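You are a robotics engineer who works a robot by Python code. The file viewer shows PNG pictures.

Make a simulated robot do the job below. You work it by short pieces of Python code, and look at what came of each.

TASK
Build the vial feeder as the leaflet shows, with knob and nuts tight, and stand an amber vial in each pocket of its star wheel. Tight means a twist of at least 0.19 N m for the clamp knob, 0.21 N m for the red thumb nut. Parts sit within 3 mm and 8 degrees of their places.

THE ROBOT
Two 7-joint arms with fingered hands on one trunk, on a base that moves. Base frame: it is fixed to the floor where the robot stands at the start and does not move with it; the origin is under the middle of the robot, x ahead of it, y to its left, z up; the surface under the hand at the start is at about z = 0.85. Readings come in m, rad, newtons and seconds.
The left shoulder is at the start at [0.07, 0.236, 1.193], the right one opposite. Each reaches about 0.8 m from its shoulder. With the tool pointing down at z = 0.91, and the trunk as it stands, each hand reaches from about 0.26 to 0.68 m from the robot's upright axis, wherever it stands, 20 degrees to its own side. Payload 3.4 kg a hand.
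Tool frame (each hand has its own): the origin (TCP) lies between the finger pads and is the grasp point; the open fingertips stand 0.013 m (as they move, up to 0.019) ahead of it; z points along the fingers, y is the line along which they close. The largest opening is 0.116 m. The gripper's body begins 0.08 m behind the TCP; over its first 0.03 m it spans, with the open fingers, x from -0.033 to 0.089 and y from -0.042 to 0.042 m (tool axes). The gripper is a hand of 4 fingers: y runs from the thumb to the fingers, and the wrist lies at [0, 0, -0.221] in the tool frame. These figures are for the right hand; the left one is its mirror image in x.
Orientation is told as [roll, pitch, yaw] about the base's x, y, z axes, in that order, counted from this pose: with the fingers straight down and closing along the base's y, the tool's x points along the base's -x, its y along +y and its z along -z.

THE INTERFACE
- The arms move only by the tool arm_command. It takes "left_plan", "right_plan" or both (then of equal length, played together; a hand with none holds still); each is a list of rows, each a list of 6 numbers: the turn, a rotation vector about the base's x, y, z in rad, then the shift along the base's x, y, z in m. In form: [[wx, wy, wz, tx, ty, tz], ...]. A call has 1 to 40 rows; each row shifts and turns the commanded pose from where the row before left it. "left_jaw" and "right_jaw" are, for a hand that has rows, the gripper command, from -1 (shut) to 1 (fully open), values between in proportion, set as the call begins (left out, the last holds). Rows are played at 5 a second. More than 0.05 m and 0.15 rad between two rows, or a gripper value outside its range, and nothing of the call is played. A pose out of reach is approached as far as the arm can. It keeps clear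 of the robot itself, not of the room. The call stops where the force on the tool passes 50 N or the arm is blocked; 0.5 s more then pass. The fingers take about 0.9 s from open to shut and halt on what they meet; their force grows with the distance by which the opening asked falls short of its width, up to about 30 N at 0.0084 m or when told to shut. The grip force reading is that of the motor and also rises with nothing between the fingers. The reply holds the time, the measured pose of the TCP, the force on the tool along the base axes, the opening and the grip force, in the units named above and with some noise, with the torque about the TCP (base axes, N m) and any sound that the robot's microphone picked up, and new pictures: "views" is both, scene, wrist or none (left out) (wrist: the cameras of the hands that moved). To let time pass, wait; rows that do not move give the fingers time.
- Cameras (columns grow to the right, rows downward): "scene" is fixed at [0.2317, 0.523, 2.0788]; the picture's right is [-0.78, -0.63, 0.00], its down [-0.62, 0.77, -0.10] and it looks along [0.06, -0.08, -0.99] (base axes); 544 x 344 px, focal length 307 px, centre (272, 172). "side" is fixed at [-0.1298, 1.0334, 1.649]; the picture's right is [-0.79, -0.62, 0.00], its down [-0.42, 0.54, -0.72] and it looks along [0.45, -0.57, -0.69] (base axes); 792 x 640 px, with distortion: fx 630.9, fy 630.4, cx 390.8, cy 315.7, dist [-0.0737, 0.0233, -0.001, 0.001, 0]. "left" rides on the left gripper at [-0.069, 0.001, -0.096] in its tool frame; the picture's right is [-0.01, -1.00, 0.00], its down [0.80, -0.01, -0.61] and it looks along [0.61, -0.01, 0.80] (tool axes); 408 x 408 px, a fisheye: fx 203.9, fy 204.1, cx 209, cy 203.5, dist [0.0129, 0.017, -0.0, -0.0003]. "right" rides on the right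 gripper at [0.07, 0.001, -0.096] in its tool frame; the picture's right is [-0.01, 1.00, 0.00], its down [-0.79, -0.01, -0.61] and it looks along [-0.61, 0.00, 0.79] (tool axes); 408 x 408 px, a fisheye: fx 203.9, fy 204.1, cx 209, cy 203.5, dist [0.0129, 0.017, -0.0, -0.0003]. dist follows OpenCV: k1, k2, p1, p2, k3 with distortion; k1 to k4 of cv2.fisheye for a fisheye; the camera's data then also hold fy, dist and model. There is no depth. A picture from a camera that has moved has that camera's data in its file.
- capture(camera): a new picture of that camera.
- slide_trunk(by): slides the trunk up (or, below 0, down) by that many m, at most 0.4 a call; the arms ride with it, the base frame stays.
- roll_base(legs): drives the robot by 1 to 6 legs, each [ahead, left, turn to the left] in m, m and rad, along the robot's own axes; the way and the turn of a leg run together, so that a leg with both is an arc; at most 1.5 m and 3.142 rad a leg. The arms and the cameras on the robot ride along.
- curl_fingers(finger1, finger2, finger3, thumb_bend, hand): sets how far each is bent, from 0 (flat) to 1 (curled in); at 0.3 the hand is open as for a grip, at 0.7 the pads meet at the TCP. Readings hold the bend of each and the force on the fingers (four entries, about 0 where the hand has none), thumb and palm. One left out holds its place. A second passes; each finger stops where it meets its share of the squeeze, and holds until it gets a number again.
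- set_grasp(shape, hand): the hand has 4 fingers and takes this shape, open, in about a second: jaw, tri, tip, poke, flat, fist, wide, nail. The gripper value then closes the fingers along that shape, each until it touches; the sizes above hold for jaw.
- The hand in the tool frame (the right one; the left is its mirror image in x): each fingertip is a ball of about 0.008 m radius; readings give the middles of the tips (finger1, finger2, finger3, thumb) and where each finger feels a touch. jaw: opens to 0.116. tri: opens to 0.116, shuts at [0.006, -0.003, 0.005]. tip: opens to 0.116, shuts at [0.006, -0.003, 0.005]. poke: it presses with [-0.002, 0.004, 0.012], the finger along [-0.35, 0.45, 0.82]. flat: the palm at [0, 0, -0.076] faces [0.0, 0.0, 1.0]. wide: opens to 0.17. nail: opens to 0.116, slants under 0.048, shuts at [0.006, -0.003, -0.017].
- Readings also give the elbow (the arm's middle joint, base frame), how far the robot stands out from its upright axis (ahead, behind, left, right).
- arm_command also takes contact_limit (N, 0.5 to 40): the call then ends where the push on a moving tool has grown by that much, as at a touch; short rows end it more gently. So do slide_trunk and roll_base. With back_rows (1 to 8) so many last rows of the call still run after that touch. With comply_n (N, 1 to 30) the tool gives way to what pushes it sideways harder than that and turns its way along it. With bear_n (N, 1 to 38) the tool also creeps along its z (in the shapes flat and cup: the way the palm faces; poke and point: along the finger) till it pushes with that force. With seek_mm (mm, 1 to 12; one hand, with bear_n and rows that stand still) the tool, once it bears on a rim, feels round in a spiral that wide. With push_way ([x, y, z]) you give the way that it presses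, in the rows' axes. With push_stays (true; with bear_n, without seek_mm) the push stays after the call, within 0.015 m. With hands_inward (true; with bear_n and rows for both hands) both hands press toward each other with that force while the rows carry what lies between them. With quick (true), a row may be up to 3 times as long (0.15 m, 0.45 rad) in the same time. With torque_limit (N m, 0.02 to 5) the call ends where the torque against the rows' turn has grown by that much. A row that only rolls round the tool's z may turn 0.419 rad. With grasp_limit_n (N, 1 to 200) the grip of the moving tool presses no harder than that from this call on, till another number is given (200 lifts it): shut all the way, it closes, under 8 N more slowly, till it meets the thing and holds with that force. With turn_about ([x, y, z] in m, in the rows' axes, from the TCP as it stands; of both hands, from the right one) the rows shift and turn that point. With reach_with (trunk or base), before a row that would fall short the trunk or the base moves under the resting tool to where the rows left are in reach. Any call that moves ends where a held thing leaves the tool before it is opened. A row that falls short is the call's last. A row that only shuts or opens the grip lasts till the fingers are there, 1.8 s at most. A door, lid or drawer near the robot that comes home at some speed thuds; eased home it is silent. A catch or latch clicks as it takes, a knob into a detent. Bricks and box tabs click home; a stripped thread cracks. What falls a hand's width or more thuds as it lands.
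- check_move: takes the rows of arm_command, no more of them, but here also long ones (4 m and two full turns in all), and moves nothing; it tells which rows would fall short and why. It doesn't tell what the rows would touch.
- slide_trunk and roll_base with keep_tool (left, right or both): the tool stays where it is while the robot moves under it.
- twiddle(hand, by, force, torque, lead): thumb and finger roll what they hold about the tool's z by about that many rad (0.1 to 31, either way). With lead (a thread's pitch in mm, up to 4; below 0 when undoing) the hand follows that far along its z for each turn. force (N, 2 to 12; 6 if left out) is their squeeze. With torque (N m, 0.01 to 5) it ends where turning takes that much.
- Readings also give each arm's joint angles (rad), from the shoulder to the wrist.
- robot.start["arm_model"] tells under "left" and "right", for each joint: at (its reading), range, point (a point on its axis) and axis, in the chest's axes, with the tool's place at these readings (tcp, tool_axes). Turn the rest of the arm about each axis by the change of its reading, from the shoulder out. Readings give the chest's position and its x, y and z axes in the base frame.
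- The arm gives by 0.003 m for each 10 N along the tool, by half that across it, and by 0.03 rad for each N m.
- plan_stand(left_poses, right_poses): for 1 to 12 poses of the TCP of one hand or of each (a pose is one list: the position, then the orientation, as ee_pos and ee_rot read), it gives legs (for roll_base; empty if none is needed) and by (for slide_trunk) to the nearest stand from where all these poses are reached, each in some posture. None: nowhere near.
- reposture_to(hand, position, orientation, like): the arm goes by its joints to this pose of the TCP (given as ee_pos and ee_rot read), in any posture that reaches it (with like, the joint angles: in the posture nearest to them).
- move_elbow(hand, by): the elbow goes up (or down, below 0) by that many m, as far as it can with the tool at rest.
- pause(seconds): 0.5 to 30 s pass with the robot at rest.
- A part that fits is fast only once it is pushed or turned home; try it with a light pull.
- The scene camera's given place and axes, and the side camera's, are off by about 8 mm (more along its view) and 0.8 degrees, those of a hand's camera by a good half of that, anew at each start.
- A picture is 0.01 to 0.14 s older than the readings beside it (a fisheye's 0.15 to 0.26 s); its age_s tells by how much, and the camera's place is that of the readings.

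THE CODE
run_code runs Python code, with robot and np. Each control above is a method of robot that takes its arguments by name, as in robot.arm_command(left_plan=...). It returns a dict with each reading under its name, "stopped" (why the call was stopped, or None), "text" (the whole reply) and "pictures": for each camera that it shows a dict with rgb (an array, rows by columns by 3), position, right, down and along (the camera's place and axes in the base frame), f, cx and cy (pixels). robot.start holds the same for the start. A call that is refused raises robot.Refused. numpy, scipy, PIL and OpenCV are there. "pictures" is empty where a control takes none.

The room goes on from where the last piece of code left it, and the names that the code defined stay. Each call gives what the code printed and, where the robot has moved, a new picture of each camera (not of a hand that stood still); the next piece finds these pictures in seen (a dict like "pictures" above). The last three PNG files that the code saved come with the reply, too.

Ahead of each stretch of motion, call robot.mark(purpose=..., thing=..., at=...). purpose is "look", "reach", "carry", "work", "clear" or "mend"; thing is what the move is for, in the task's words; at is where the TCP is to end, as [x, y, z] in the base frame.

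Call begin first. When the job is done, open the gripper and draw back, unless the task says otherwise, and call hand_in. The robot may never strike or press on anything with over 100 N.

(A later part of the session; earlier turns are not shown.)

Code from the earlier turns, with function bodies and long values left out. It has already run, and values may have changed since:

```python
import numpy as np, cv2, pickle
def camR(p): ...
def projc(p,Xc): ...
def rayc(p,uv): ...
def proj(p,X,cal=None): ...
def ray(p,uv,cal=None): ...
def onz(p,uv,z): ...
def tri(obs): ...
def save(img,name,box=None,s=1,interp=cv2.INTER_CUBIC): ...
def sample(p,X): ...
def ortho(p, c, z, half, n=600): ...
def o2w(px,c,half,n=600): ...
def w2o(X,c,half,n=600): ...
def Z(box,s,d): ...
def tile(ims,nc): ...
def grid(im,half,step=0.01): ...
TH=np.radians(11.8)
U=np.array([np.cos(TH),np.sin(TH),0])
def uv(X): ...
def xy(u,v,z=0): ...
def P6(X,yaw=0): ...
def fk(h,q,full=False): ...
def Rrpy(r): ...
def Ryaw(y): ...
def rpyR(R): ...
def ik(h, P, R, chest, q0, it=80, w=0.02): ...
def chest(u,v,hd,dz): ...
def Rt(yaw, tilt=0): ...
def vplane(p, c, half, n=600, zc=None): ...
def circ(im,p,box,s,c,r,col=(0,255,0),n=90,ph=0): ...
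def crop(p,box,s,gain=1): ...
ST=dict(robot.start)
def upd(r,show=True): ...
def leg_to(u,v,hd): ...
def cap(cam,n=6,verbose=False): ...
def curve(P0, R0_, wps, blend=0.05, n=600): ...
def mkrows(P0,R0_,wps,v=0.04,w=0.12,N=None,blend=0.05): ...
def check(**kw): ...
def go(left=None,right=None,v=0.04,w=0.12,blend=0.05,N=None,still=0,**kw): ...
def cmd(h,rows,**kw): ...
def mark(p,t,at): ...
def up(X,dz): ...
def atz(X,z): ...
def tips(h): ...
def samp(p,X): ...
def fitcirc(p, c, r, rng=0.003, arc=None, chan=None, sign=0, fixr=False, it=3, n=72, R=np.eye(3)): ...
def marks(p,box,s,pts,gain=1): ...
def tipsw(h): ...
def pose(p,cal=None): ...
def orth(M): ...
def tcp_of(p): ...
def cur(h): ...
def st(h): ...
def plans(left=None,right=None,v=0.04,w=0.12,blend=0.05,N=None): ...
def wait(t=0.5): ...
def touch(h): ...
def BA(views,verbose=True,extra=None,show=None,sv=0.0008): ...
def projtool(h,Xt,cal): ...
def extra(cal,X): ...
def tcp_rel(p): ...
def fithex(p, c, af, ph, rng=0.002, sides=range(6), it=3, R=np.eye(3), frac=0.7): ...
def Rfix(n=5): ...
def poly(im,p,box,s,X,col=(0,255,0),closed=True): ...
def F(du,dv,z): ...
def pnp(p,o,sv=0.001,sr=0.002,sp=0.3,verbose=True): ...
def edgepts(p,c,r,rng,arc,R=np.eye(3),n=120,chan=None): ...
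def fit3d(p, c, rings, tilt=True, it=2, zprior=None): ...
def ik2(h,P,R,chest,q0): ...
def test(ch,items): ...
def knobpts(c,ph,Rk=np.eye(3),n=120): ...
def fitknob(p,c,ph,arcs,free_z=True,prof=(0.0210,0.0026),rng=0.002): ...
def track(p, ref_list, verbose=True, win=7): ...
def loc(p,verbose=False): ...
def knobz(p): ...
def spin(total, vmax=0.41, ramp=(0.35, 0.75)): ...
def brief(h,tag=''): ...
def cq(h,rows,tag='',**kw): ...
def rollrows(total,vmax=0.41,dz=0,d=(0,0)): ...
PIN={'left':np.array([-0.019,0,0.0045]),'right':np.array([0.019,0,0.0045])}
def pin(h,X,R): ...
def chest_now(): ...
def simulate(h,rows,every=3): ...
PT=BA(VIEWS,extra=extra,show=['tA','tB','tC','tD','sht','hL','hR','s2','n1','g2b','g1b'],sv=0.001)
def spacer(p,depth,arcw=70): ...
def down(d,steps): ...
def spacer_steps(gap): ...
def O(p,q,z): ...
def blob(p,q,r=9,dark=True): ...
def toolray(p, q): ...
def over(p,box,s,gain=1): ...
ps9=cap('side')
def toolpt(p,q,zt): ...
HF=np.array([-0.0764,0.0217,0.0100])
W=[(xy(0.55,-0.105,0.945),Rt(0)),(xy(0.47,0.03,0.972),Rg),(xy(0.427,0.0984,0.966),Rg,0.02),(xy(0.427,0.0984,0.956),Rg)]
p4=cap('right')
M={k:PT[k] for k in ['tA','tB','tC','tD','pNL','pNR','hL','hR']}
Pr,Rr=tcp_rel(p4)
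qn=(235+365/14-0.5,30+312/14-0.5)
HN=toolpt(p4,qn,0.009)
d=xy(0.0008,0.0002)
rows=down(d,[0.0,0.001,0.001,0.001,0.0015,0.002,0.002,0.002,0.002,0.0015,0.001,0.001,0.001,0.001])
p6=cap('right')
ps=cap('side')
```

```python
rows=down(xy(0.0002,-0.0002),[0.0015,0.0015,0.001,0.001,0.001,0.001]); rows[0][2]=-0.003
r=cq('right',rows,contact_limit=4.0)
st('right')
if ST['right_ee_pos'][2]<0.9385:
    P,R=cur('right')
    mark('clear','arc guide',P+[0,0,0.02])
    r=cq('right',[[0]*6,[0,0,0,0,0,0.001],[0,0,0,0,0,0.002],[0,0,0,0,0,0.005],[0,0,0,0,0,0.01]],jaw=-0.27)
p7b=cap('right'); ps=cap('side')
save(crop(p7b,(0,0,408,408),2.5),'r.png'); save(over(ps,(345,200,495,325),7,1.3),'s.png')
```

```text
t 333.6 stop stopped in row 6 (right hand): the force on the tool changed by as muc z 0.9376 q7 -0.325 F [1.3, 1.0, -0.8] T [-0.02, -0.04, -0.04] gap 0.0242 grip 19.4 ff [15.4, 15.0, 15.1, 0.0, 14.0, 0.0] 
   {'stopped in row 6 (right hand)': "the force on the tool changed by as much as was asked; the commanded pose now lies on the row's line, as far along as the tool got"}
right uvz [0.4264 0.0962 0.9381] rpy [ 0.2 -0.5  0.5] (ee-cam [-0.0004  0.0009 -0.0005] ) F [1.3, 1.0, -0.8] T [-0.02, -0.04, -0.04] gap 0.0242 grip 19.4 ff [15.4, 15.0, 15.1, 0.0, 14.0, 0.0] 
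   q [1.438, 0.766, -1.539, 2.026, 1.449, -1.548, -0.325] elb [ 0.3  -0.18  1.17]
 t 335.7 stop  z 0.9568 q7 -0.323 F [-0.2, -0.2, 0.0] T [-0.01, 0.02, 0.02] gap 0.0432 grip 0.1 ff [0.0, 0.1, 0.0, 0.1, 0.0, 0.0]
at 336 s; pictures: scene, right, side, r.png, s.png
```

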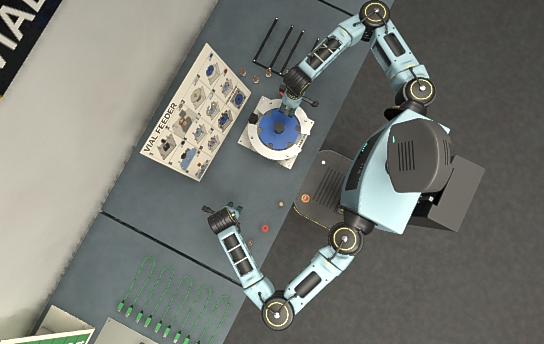

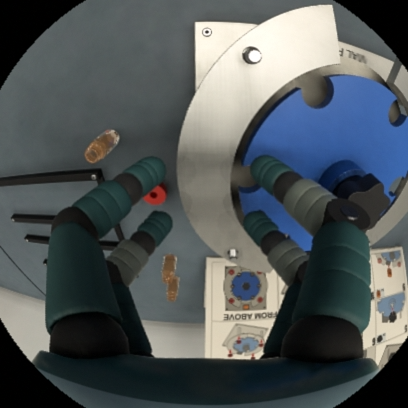

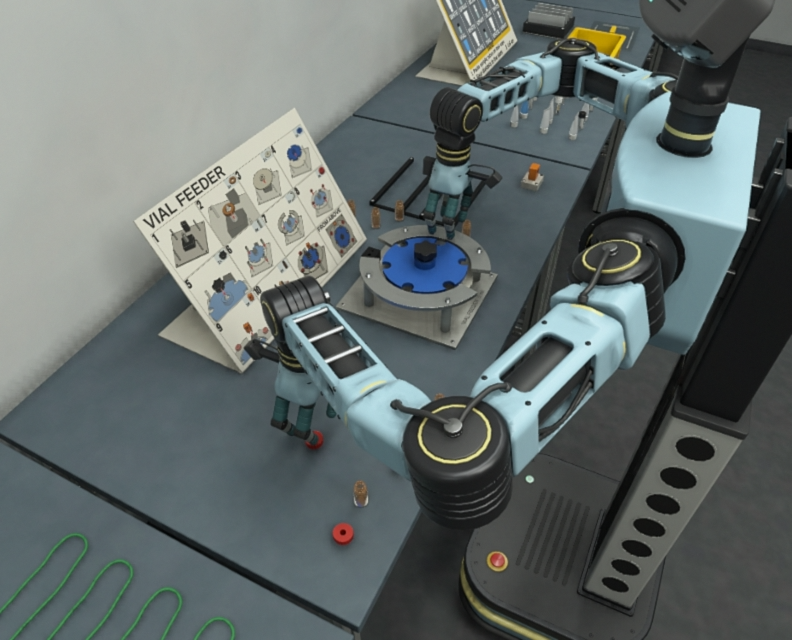

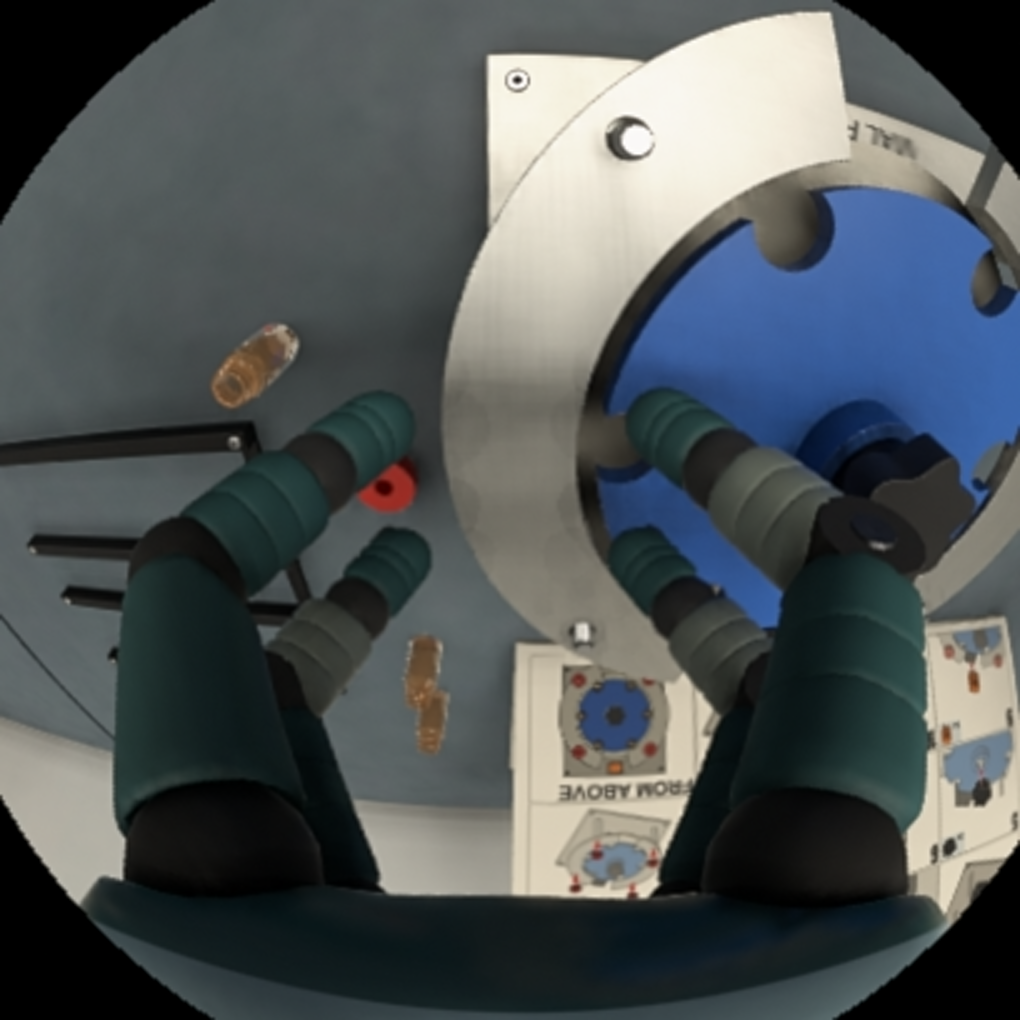

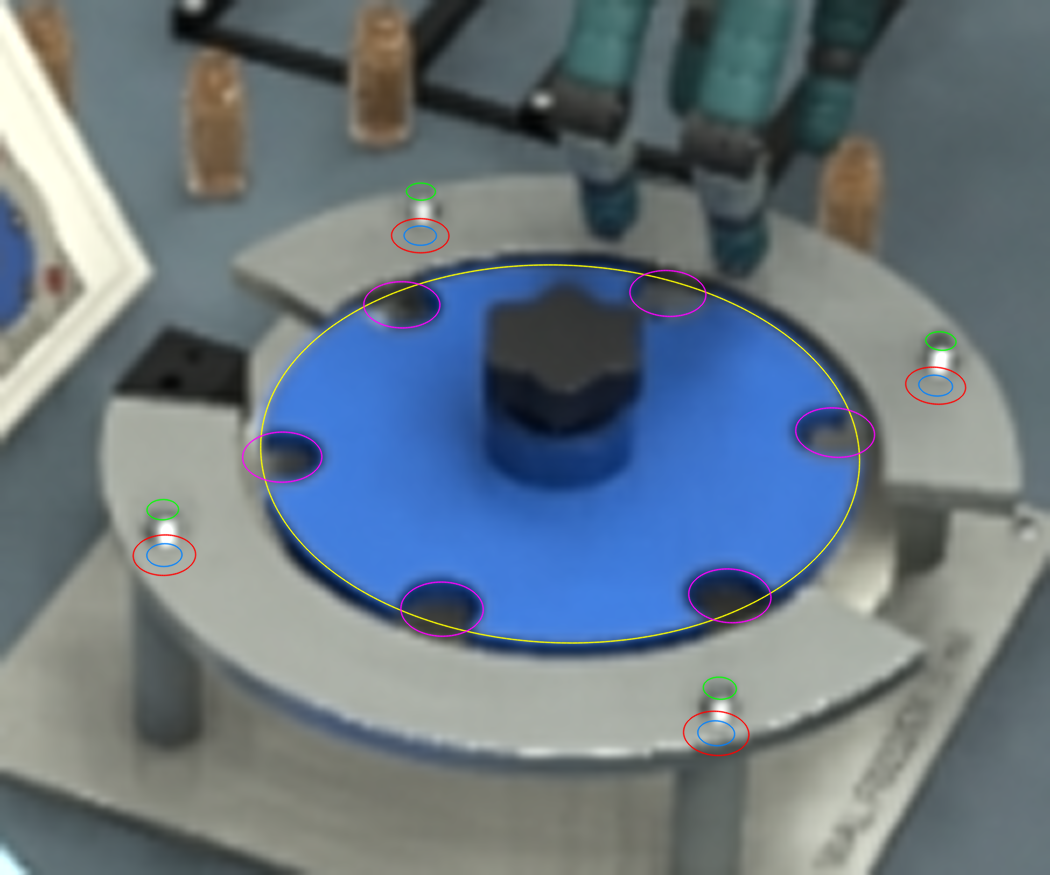

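```python
box=(370,225,490,310)
a=crop(ps9,box,6); b=crop(ps,box,6)
df=np.clip(128+2*(b.astype(int)-a.astype(int)),0,255).astype(np.uint8)
save(np.vstack([np.hstack([a,b]),np.hstack([df,crop(p7b,(240,60,360,145),6)])]),'a.png')
def bluec(p):
    im=p['rgb'][235:300,375:475].astype(float); m=np.clip((im[...,2]-im[...,0]-40)/40,0,1)
    yy,xx=np.mgrid[235:300,375:475]; return (m*xx).sum()/m.sum(),(m*yy).sum()/m.sum(),m.sum()
print(bluec(ps9),bluec(ps))
pnp(p7b,dict(tB=tuple(np.array([635,140])/2.5-0.3),pNR=(488/2.5-0.2,55/2.5-0.2)),sv=0.0015,sr=0.002,sp=0.4)
save(over(p7b,(180,0,408,280),4),'b.png')
```

```text
(np.float64(424.4502180369475), np.float64(266.346885052001), np.float64(2922.954168987274)) (np.float64(424.3237302156083), np.float64(266.98393595652874), np.float64(2857.5750019431116))
dcal [ 0.      0.0001 -0.0012  0.0002 -0.0002 -0.0004] res {'tB': (-0.1, 0.0), 'pNR': (0.2, 0.0)}
at 336 s; pictures: a.png, b.png
```

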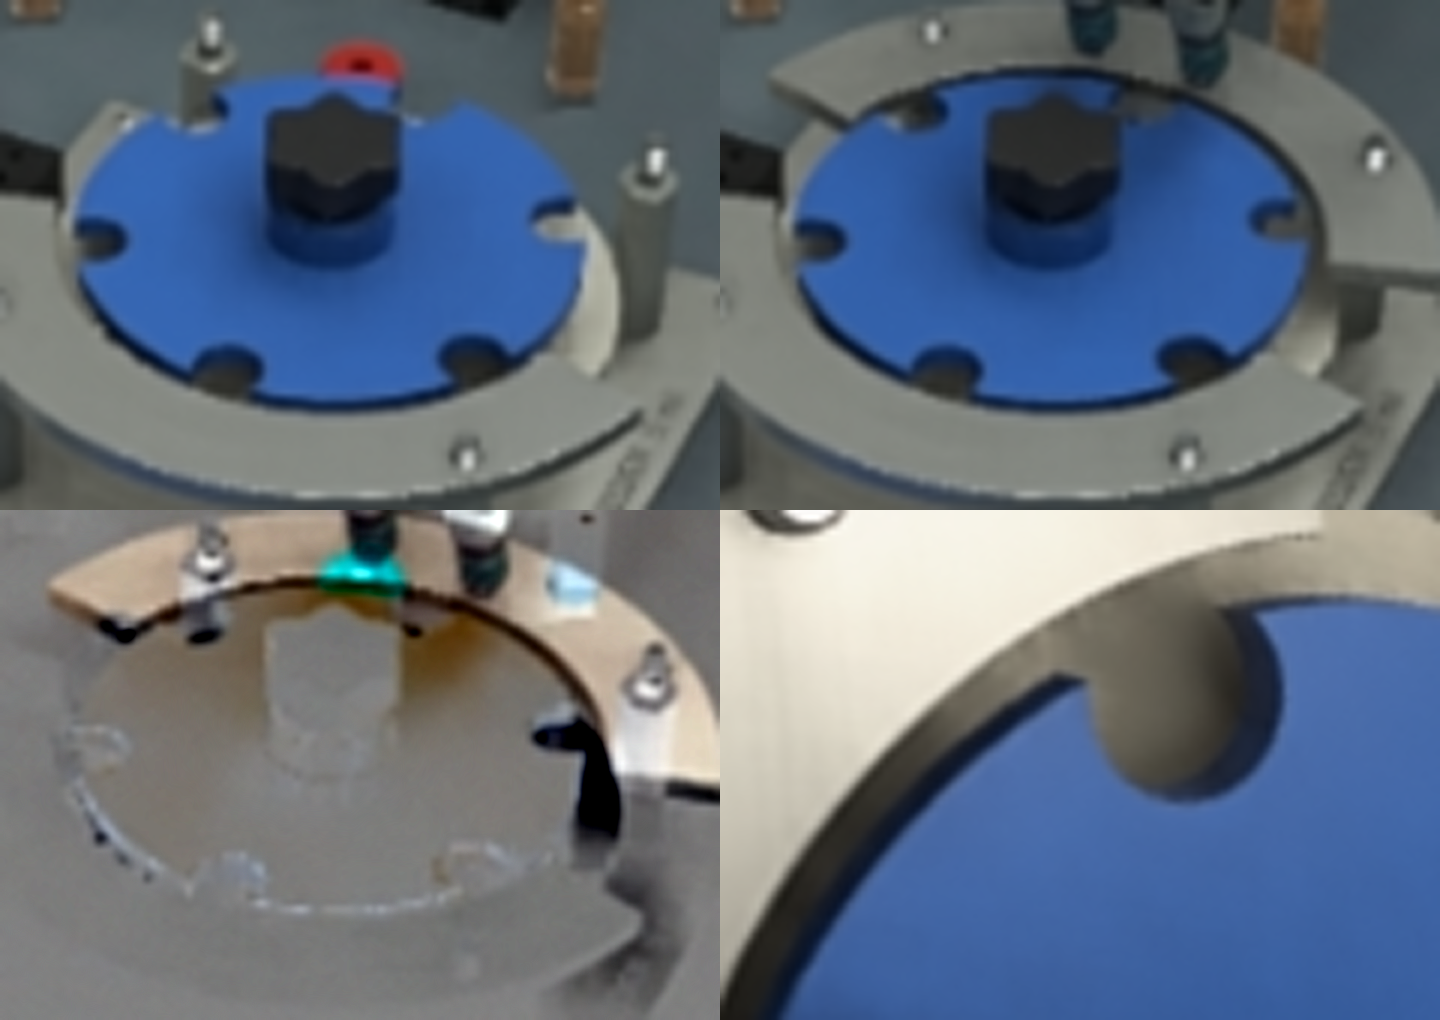

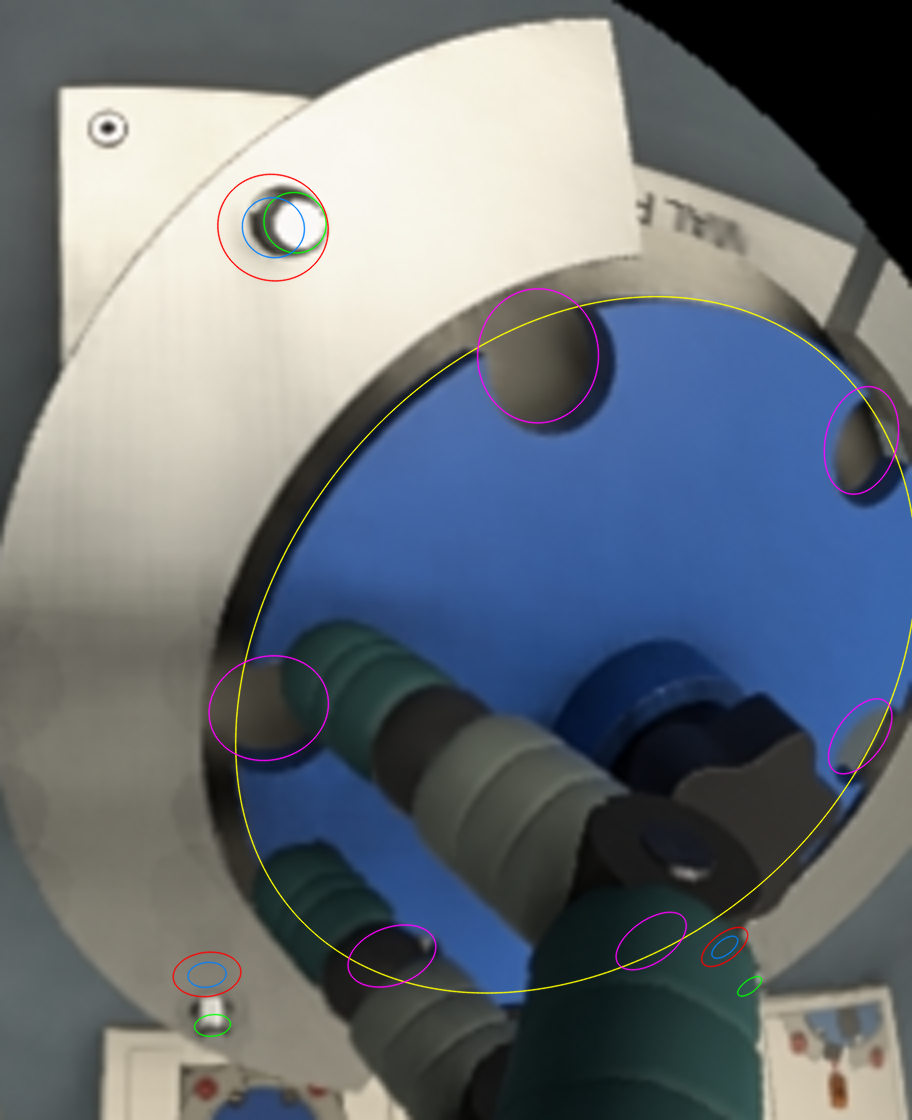

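```python
pl=cap('left')
b=blob(pl,(208.5,166),7)[0]; print('n2',b,O(pl,b,0.8644), 'tcp',uv(tcp_of(pl)[0]))
print(fitcirc(pl,PT['n2'],0.014,chan=0))
print('n1',O(p7b,(383/2.5-0.3,487/2.5-0.3),0.8644))
print('v1 top',O(p7b,(234/2.5-0.3,389/2.5-0.3),0.895),O(p7b,(234/2.5-0.3,389/2.5-0.3),0.90),'bottom',O(p7b,(280/2.5-0.3,342/2.5-0.3),0.852))
W=[(xy(0.44,0.085,0.968),Rt(15)),(xy(0.478,0.045,0.965),Rt(100)),(xy(0.4829,0.0396,0.945),Rt(115)),(xy(0.4829,0.0396,0.905),Rt(115))]
check(right=W,w=0.145)
simulate('right',plans(right=W,w=0.145)['right_plan'])
save(np.hstack([crop(pl,(180,135,240,195),10),crop(p7b,(70,115,130,175),10)]),'a.png')
```

```text
n2 [208.7445 166.1144] [0.4384 0.5809 0.8644] tcp [0.4391 0.5793 0.9107]
Traceback (most recent call last):
  File "code106", line 3, in <module>
    print(fitcirc(pl,PT['n2'],0.014,chan=0))
          ~~~~~~~^^^^^^^^^^^^^^^^^^^^^^^^^^
ValueError: matmul: Input operand 1 does not have enough dimensions (has 0, gufunc core with signature (n?,k),(k,m?)->(n?,m?) requires 1)
at 336 s; pictures: none, as the robot has not moved
```

```python
print('n1',O(p7b,(383/2.5-0.3,487/2.5-0.3),0.8644))
print('v1 top',O(p7b,(234/2.5-0.3,389/2.5-0.3),0.895),O(p7b,(234/2.5-0.3,389/2.5-0.3),0.90),'bottom',O(p7b,(280/2.5-0.3,342/2.5-0.3),0.852))
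W=[(xy(0.44,0.085,0.968),Rt(15)),(xy(0.478,0.045,0.965),Rt(100)),(xy(0.4829,0.0396,0.945),Rt(115)),(xy(0.4829,0.0396,0.905),Rt(115))]
check(right=W,w=0.145)
simulate('right',plans(right=W,w=0.145)['right_plan'])
box=(180,135,240,195); im=crop(pl,box,10); circ(im,pl,box,10,xy(0.4384,0.5809,0.8644),0.014); circ(im,pl,box,10,xy(0.4384,0.5809,0.852),0.014,(0,0,255))
save(np.hstack([im,crop(p7b,(70,115,130,175),10)]),'a.png')
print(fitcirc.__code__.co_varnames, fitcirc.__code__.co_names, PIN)
```

```text
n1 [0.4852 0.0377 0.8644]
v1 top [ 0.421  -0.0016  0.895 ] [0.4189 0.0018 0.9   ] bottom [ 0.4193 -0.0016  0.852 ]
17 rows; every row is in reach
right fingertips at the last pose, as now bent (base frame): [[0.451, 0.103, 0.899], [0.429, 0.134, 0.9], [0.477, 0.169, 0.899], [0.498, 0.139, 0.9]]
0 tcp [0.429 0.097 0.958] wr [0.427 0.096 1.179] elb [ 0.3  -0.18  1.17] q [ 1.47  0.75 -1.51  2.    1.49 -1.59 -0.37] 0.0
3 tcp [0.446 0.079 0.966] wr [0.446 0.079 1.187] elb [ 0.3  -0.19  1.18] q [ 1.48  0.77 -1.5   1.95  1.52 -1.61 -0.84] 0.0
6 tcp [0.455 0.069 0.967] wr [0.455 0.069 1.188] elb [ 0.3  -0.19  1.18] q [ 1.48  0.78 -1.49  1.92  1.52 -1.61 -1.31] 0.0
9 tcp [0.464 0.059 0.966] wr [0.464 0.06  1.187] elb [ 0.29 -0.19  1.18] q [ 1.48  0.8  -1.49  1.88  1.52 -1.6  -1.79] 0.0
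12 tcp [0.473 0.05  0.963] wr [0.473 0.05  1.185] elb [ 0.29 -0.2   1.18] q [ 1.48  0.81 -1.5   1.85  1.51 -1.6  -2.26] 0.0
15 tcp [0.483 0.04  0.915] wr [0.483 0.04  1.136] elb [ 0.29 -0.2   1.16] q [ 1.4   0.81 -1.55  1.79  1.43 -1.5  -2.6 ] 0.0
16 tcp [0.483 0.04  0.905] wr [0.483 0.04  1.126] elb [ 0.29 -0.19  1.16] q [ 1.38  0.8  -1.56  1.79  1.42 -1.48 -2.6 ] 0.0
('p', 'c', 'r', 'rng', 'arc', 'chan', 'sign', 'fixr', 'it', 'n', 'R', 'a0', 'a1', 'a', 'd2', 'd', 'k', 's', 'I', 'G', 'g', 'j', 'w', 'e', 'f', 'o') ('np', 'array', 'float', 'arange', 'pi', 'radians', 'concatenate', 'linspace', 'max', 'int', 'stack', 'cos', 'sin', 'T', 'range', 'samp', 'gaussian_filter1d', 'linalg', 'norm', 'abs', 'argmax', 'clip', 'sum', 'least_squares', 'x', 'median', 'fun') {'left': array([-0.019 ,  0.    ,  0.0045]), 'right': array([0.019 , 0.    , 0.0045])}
at 336 s; pictures: scene, side, a.png
```

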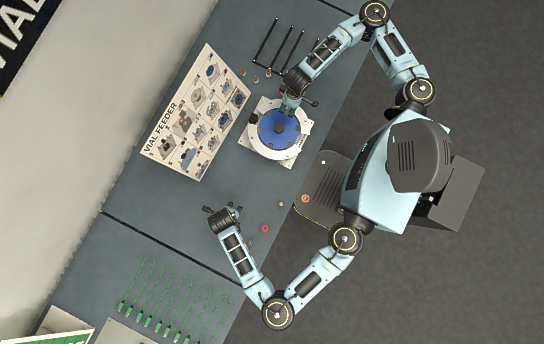

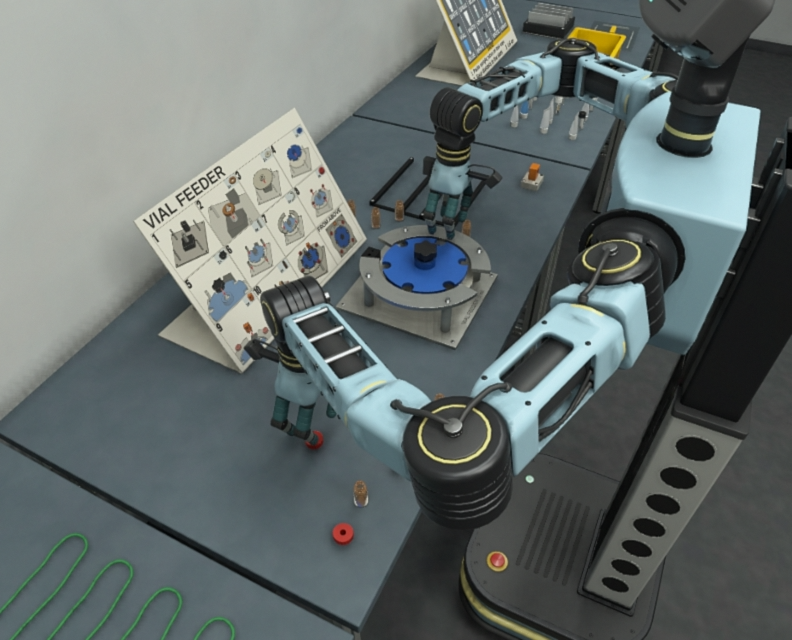

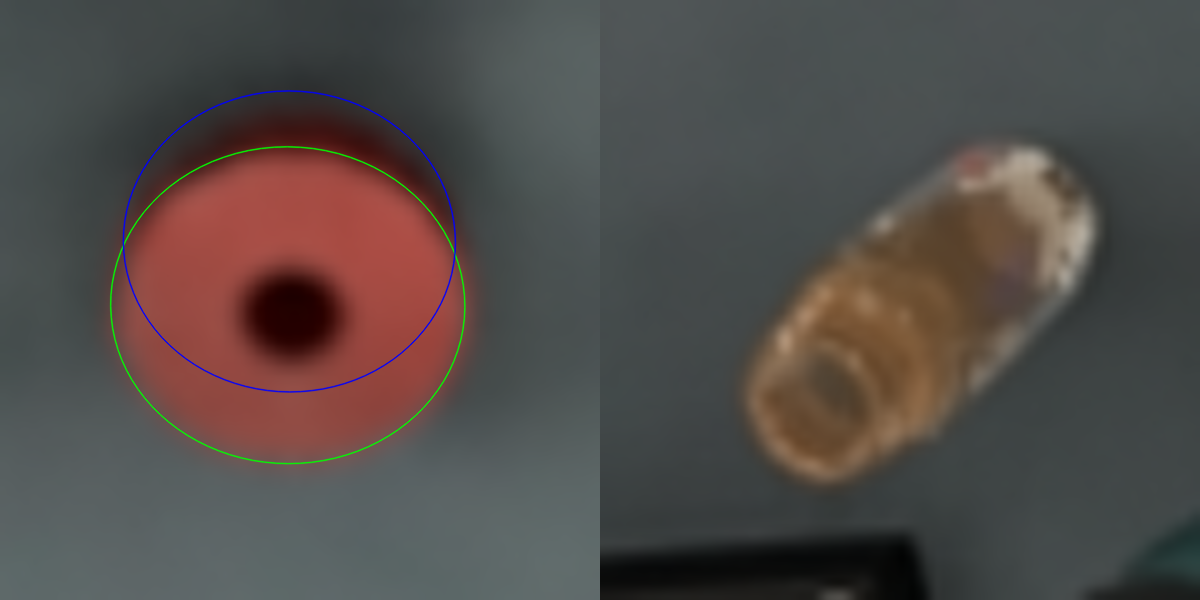

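```python
WR=[(xy(0.44,0.085,0.968),Rt(15)),(xy(0.478,0.045,0.965),Rt(100)),(xy(0.4835,0.039,0.945),Rt(117)),(xy(0.4835,0.039,0.912),Rt(117))]
WL=[(xy(0.4384,0.5811,0.89),Rt(0)),(xy(0.4384,0.5811,0.866),Rt(0))]
mark('reach','red thumb nut',xy(0.4384,0.5811,0.866))
go(right=WR,left=WL,w=0.145,still=2,right_jaw=-0.6)
pl=cap('left'); pr=cap('right')
save(np.hstack([crop(pl,(0,0,408,408),2),marks(pr,(0,0,408,408),2,{k:PT[k] for k in ['n1','r3','r4','r1','pFR','tA','tB']})]),'a.png')
```

```text
t 339.6 stopped: None
left uvz [0.4396 0.582  0.8645] rpy [ 0.2 -0.1  0.1] (ee-cam [-0.0007 -0.0007  0.0009] ) F [-0.3, -0.2, -0.1] T [-0.01, 0.0, 0.01] gap 0.0361 grip 0.1 ff [0.0, 0.1, 0.1, 0.1, 0.0, 0.0] 
   q [1.136, 1.337, -1.426, 1.895, -1.763, 1.339, -0.99] elb [0.17 0.72 1.16]
right uvz [0.482  0.0396 0.9122] rpy [ -0.2   0.  116.7] (ee-cam [-0.0004 -0.0012 -0.0002] ) F [0.5, -0.1, 1.1] T [0.02, 0.0, -0.01] gap 0.024 grip 0.0 ff [0.1, 0.0, 0.0, 0.1, 0.0, 0.1] 
   q [1.401, 0.829, -1.555, 1.813, 1.431, -1.487, -2.623] elb [ 0.29 -0.2   1.16]
at 340 s; pictures: scene, right, left, side, a.png
```

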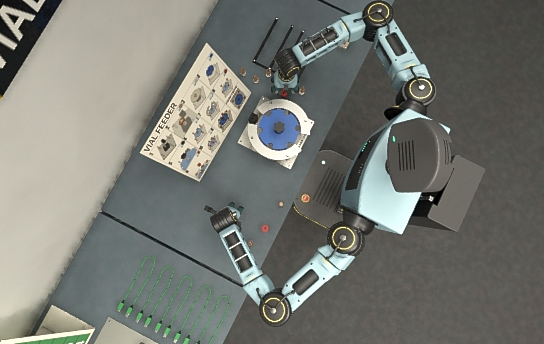

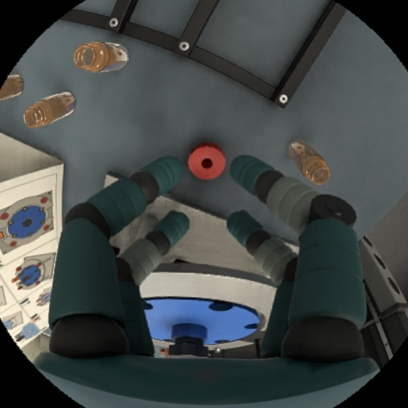

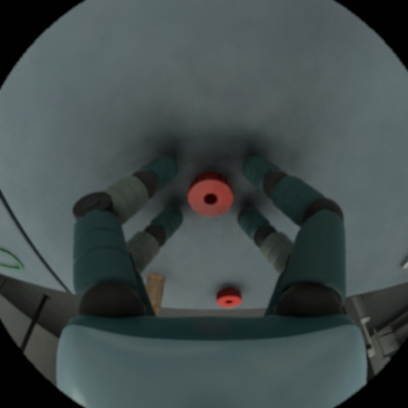

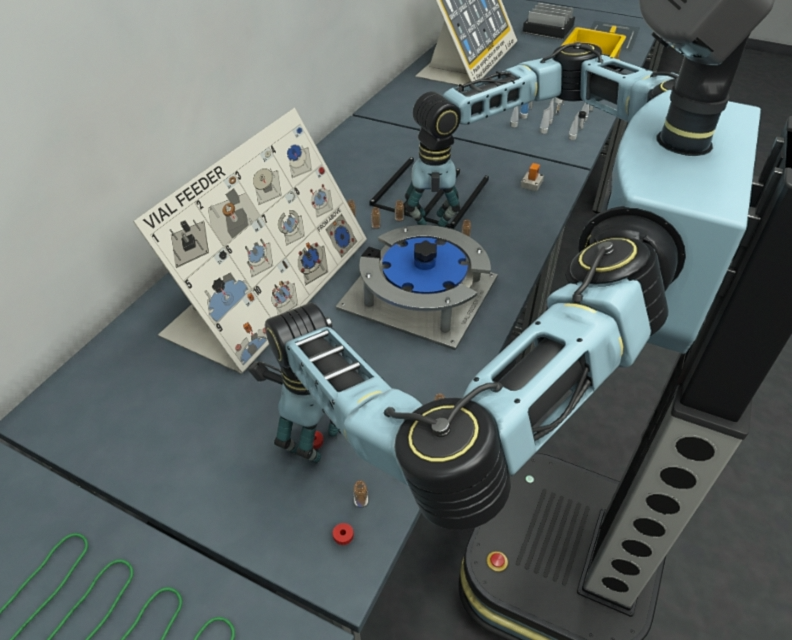

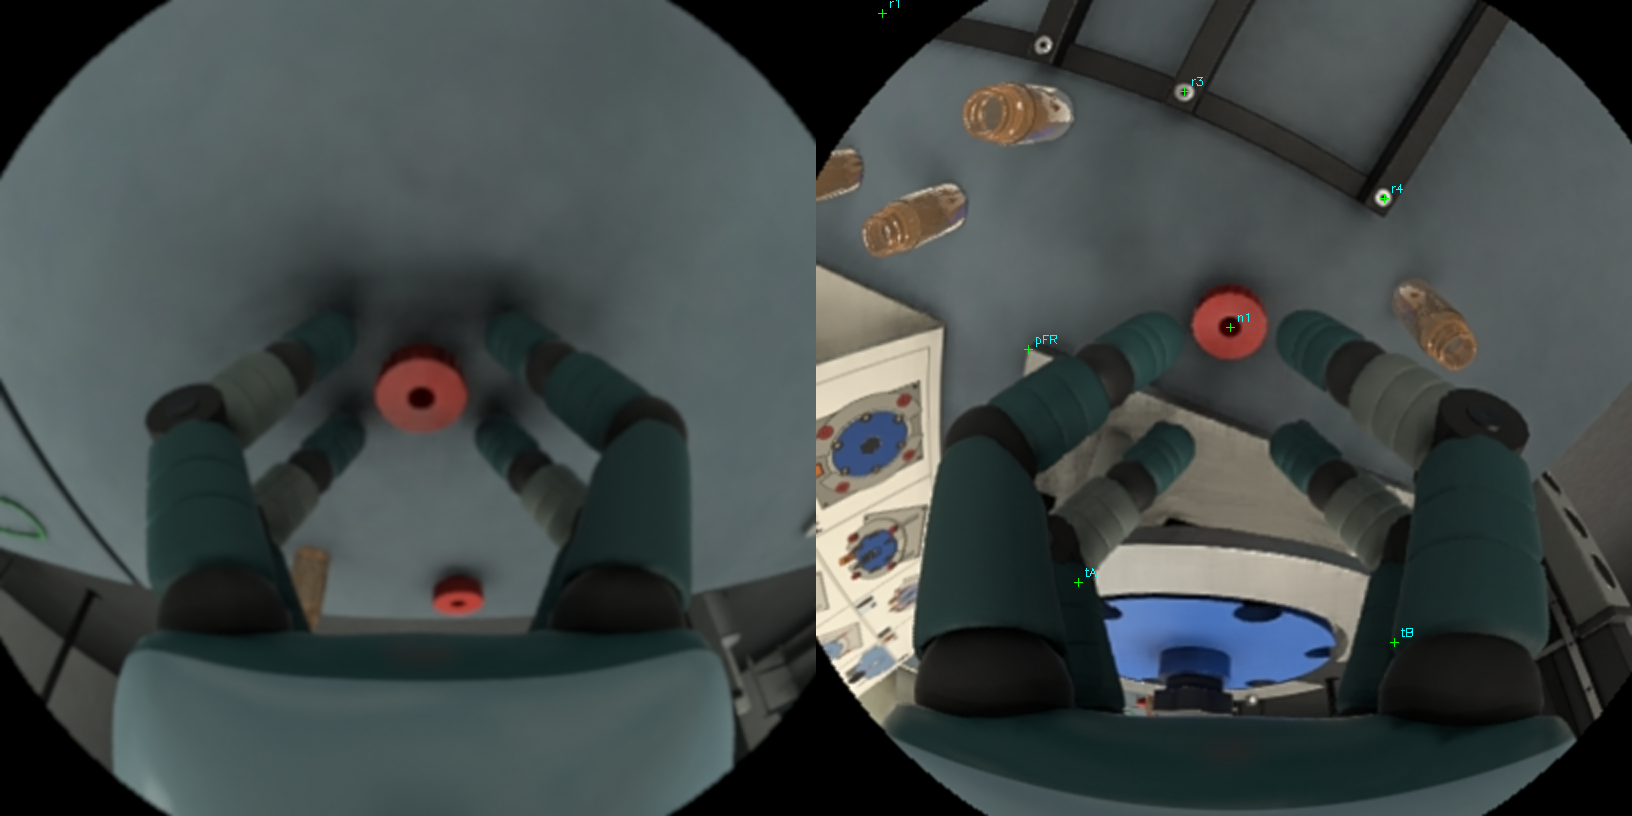

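```python
pv=pr
b=blob(pl,(210,198.5),9)[0]; print(b,toolpt(pl,b,0.0005))
r=cq('left',[[0]*6],jaw=-1,grasp_limit_n=14)
print(tips('left'),ST['left_touch'])
pl2=cap('left'); b=blob(pl2,(209,198.5),9)[0]; print(b,toolpt(pl2,b,0.0005))
save(crop(pl2,(150,130,270,250),7,1.5),'a.png')
```

```text
[210.2138 198.6087] [-0.0004  0.0002  0.0005]
 t 341.7 stop  z 0.8654 q7 -0.99 F [0.3, 0.2, -0.2] T [0.0, -0.01, 0.01] gap 0.0 grip 14.0 ff [0.0, 2.2, 3.0, 0.0, 0.0, 0.1] 
[[-0.0189  0.0061  0.0043]
 [ 0.0192  0.0057  0.0025]
 [ 0.0188 -0.0036  0.0016]
 [-0.0191 -0.0054  0.004 ]] [None, [0.0141, 0.0029, 0.0015], [0.0141, -0.0033, 0.002], None]
[208.1549 200.0262] [0.0007 0.0014 0.0005]
at 342 s; pictures: scene, left, side, a.png
```

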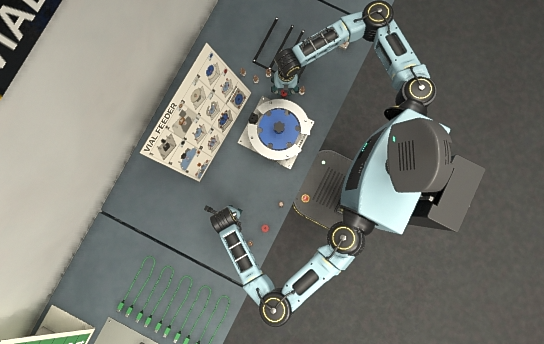

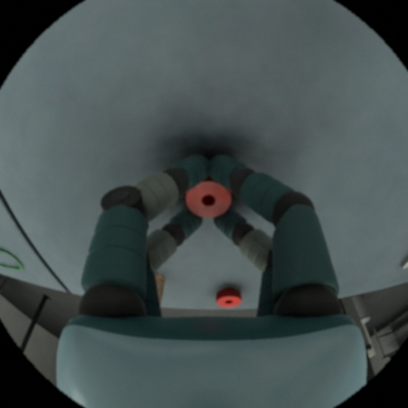

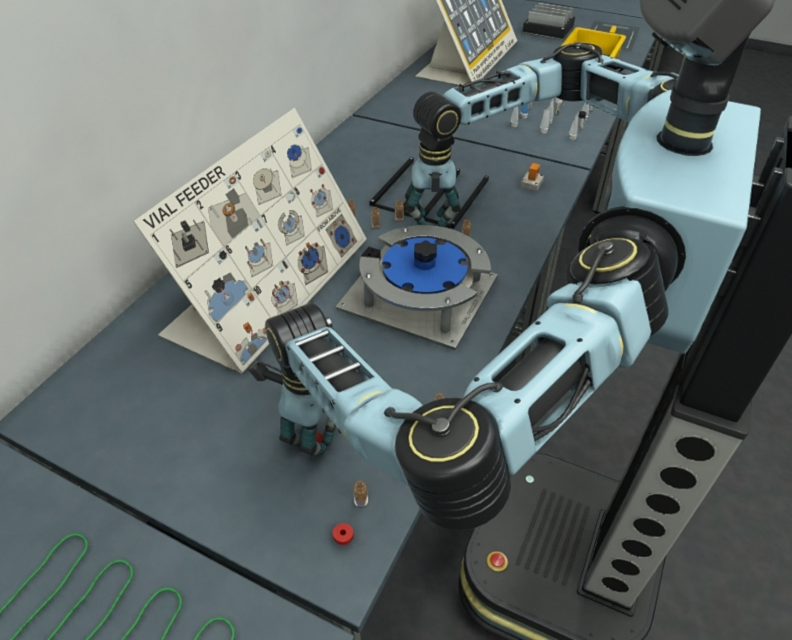

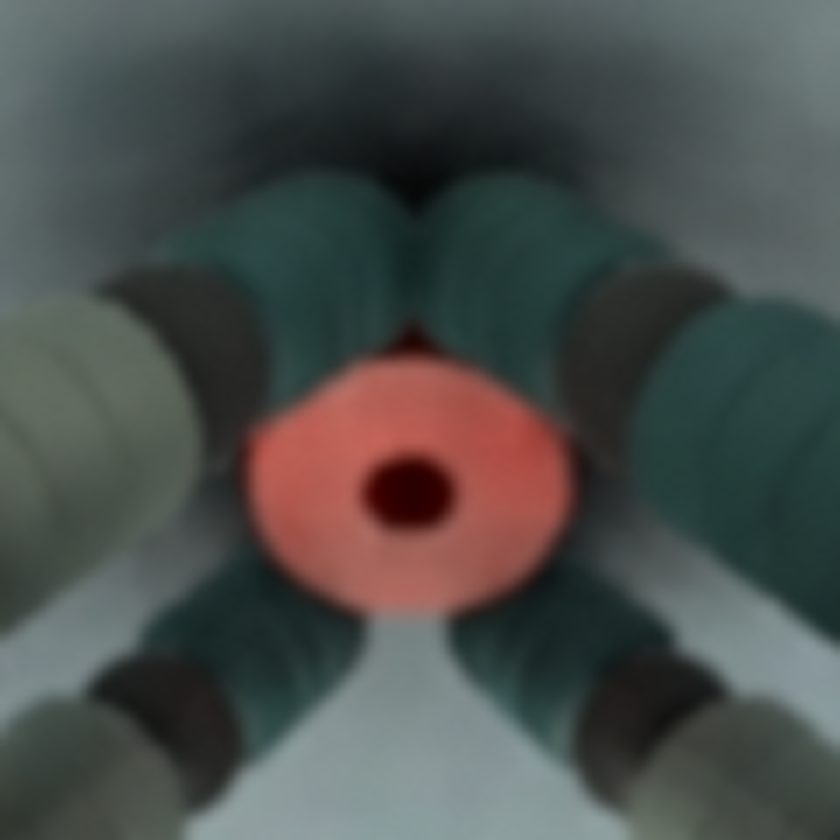

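```python
mark('carry','red thumb nut',xy(0.5039,0.2741,0.95))
r=cq('left',[[0,0,0,0,0,z] for z in (0.004,0.008,0.008,0,0)])
print(tips('left'),ST['left_touch'])
pl3=cap('left'); b=blob(pl3,(209,198.5),9)[0]; print(b,toolpt(pl3,b,0.0005))
save(crop(pl3,(150,130,270,250),7,1.5),'a.png')
```

```text
t 342.8 stop  z 0.885 q7 -0.99 F [-0.6, -0.5, 0.2] T [-0.01, 0.0, 0.02] gap 0.0 grip 14.4 ff [0.0, 0.0, 0.1, 0.1, 0.0, 0.1] 
[[-0.0189  0.0061  0.0043]
 [ 0.0181  0.0041  0.0012]
 [ 0.0188 -0.0036  0.0016]
 [-0.0189 -0.0039  0.0045]] [None, [0.0141, 0.0029, 0.0015], [0.0141, -0.0033, 0.002], None]
[210.1375 201.5699] [0.0018 0.0002 0.0005]
at 343 s; pictures: scene, left, side, a.png
```

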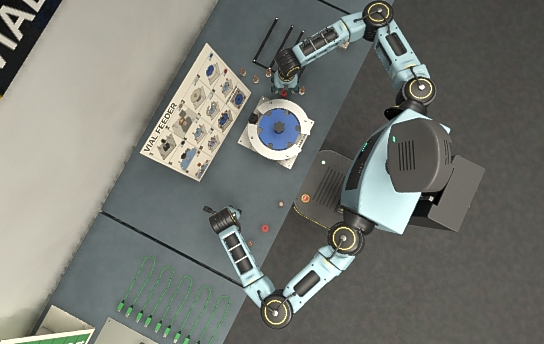

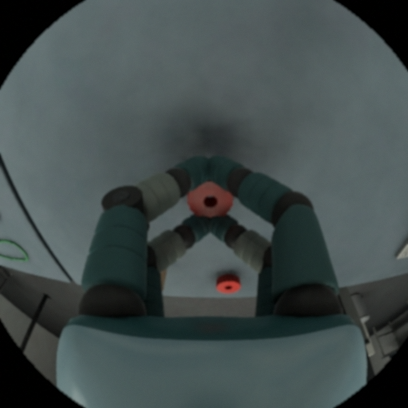

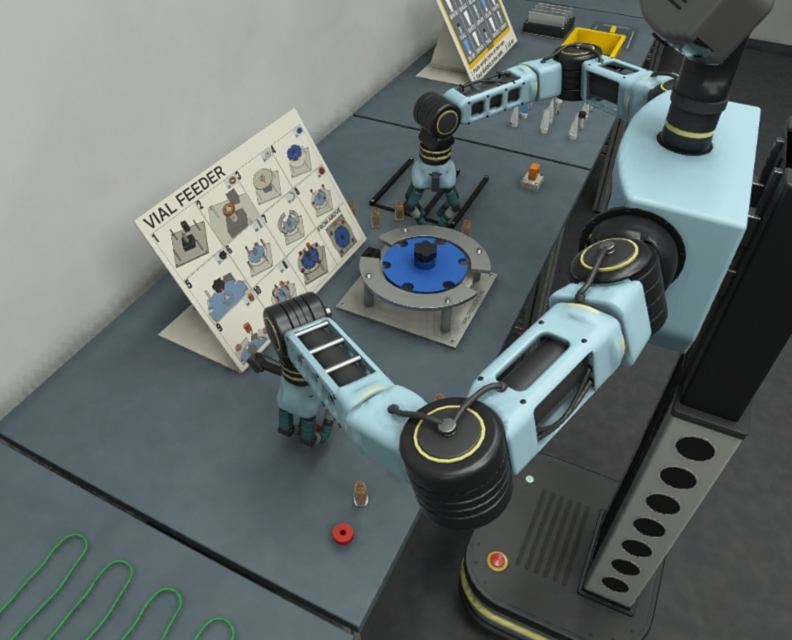

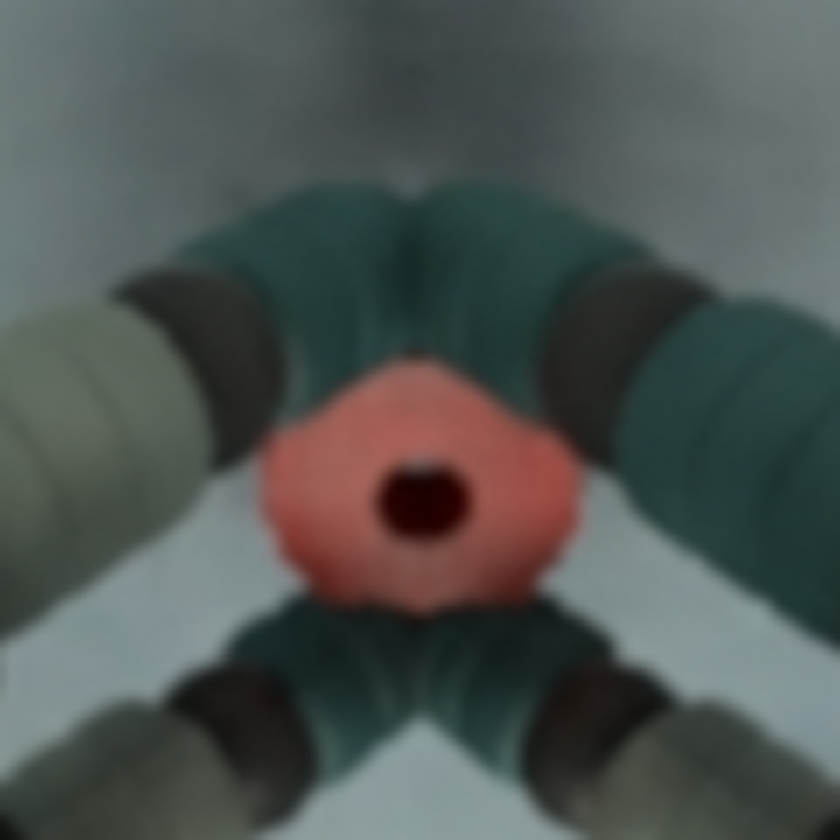

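```python
WL=[(xy(0.442,0.56,0.96),Rt(25)),(xy(0.475,0.40,0.985),Rt(110)),(xy(0.5039,0.2741,0.985),Rt(175)),(xy(0.5039,0.2741,0.957),Rt(178))]
WR=[(xy(0.4829,0.0396,0.89),Rt(117)),(xy(0.4829,0.0396,0.866),Rt(117))]
check(left=WL,right=WR,w=0.145)
simulate('left',plans(left=WL,right=WR,w=0.145)['left_plan'],5)
mark('carry','red thumb nut',xy(0.5039,0.2741,0.95))
go(right=WR,left=WL,w=0.145,still=2)
pl=cap('left'); pr=cap('right'); ps=cap('side')
M={k:PT[k] for k in ['tA','tB','tC','tD','pNL','pNR','pFL','pFR','hL','hR','lfL']}
save(marks(pl,(0,0,408,408),2.5,M,1.3),'a.png')
save(np.hstack([crop(pl,(170,160,250,240),8,1.5),crop(pr,(170,160,250,240),8,1.3)]),'b.png')
save(over(ps,(335,215,435,305),9,1.3),'s.png')
```

```text
26 rows; every row is in reach
left fingertips at the last pose, as now bent (base frame): [[0.419, 0.362, 0.953], [0.456, 0.37, 0.956], [0.455, 0.378, 0.955], [0.417, 0.372, 0.953]]
right fingertips at the last pose, as now bent (base frame): [[0.462, 0.109, 0.86], [0.438, 0.138, 0.86], [0.467, 0.162, 0.86], [0.491, 0.134, 0.86]]
0 tcp [0.439 0.58  0.89 ] wr [0.438 0.579 1.111] elb [0.17 0.72 1.17] q [ 1.17  1.36 -1.39  1.92 -1.73  1.39 -0.96] 0.0
5 tcp [0.447 0.534 0.961] wr [0.447 0.534 1.182] elb [0.2  0.71 1.18] q [ 1.3   1.27 -1.31  1.97 -1.64  1.6  -0.24] 0.0
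10 tcp [0.461 0.466 0.975] wr [0.461 0.466 1.196] elb [0.25 0.68 1.17] q [ 1.34  1.06 -1.31  1.95 -1.65  1.67  0.6 ] 0.0
15 tcp [0.476 0.396 0.983] wr [0.476 0.396 1.205] elb [0.29 0.64 1.17] q [ 1.39  0.83 -1.33  1.86 -1.66  1.7   1.41] 0.0
20 tcp [0.491 0.329 0.985] wr [0.491 0.329 1.206] elb [0.33 0.58 1.17] q [ 1.41  0.6  -1.36  1.71 -1.68  1.71  2.16] 0.0
25 tcp [0.504 0.274 0.957] wr [0.504 0.274 1.178] elb [0.35 0.54 1.16] q [ 1.39  0.41 -1.41  1.55 -1.73  1.66  2.67] 0.0
t 349.4 stopped: None
left uvz [0.503  0.2731 0.9575] rpy [  -0.2    0.1 -182.2] (ee-cam [ 0.0003 -0.0002  0.0001] ) F [-0.6, -0.6, 0.9] T [-0.02, -0.02, 0.02] gap 0.0 grip 14.0 ff [0.1, 0.0, 0.1, 0.0, 0.0, 0.0] 
   q [1.337, 0.387, -1.328, 1.555, -1.796, 1.719, 2.663] elb [0.35 0.53 1.14]
right uvz [0.4834 0.0377 0.8651] rpy [  0.2  -0.1 117. ] (ee-cam [-0.0009 -0.0002  0.0003] ) F [0.1, -0.3, -0.3] T [0.0, 0.02, 0.0] gap 0.024 grip 0.1 ff [0.1, 0.1, 0.0, 0.0, 0.0, 0.1] 
   q [1.321, 0.801, -1.592, 1.758, 1.361, -1.41, -2.642] elb [ 0.29 -0.19  1.15]
at 349 s; pictures: scene, right, left, side, a.png, b.png, s.png
```

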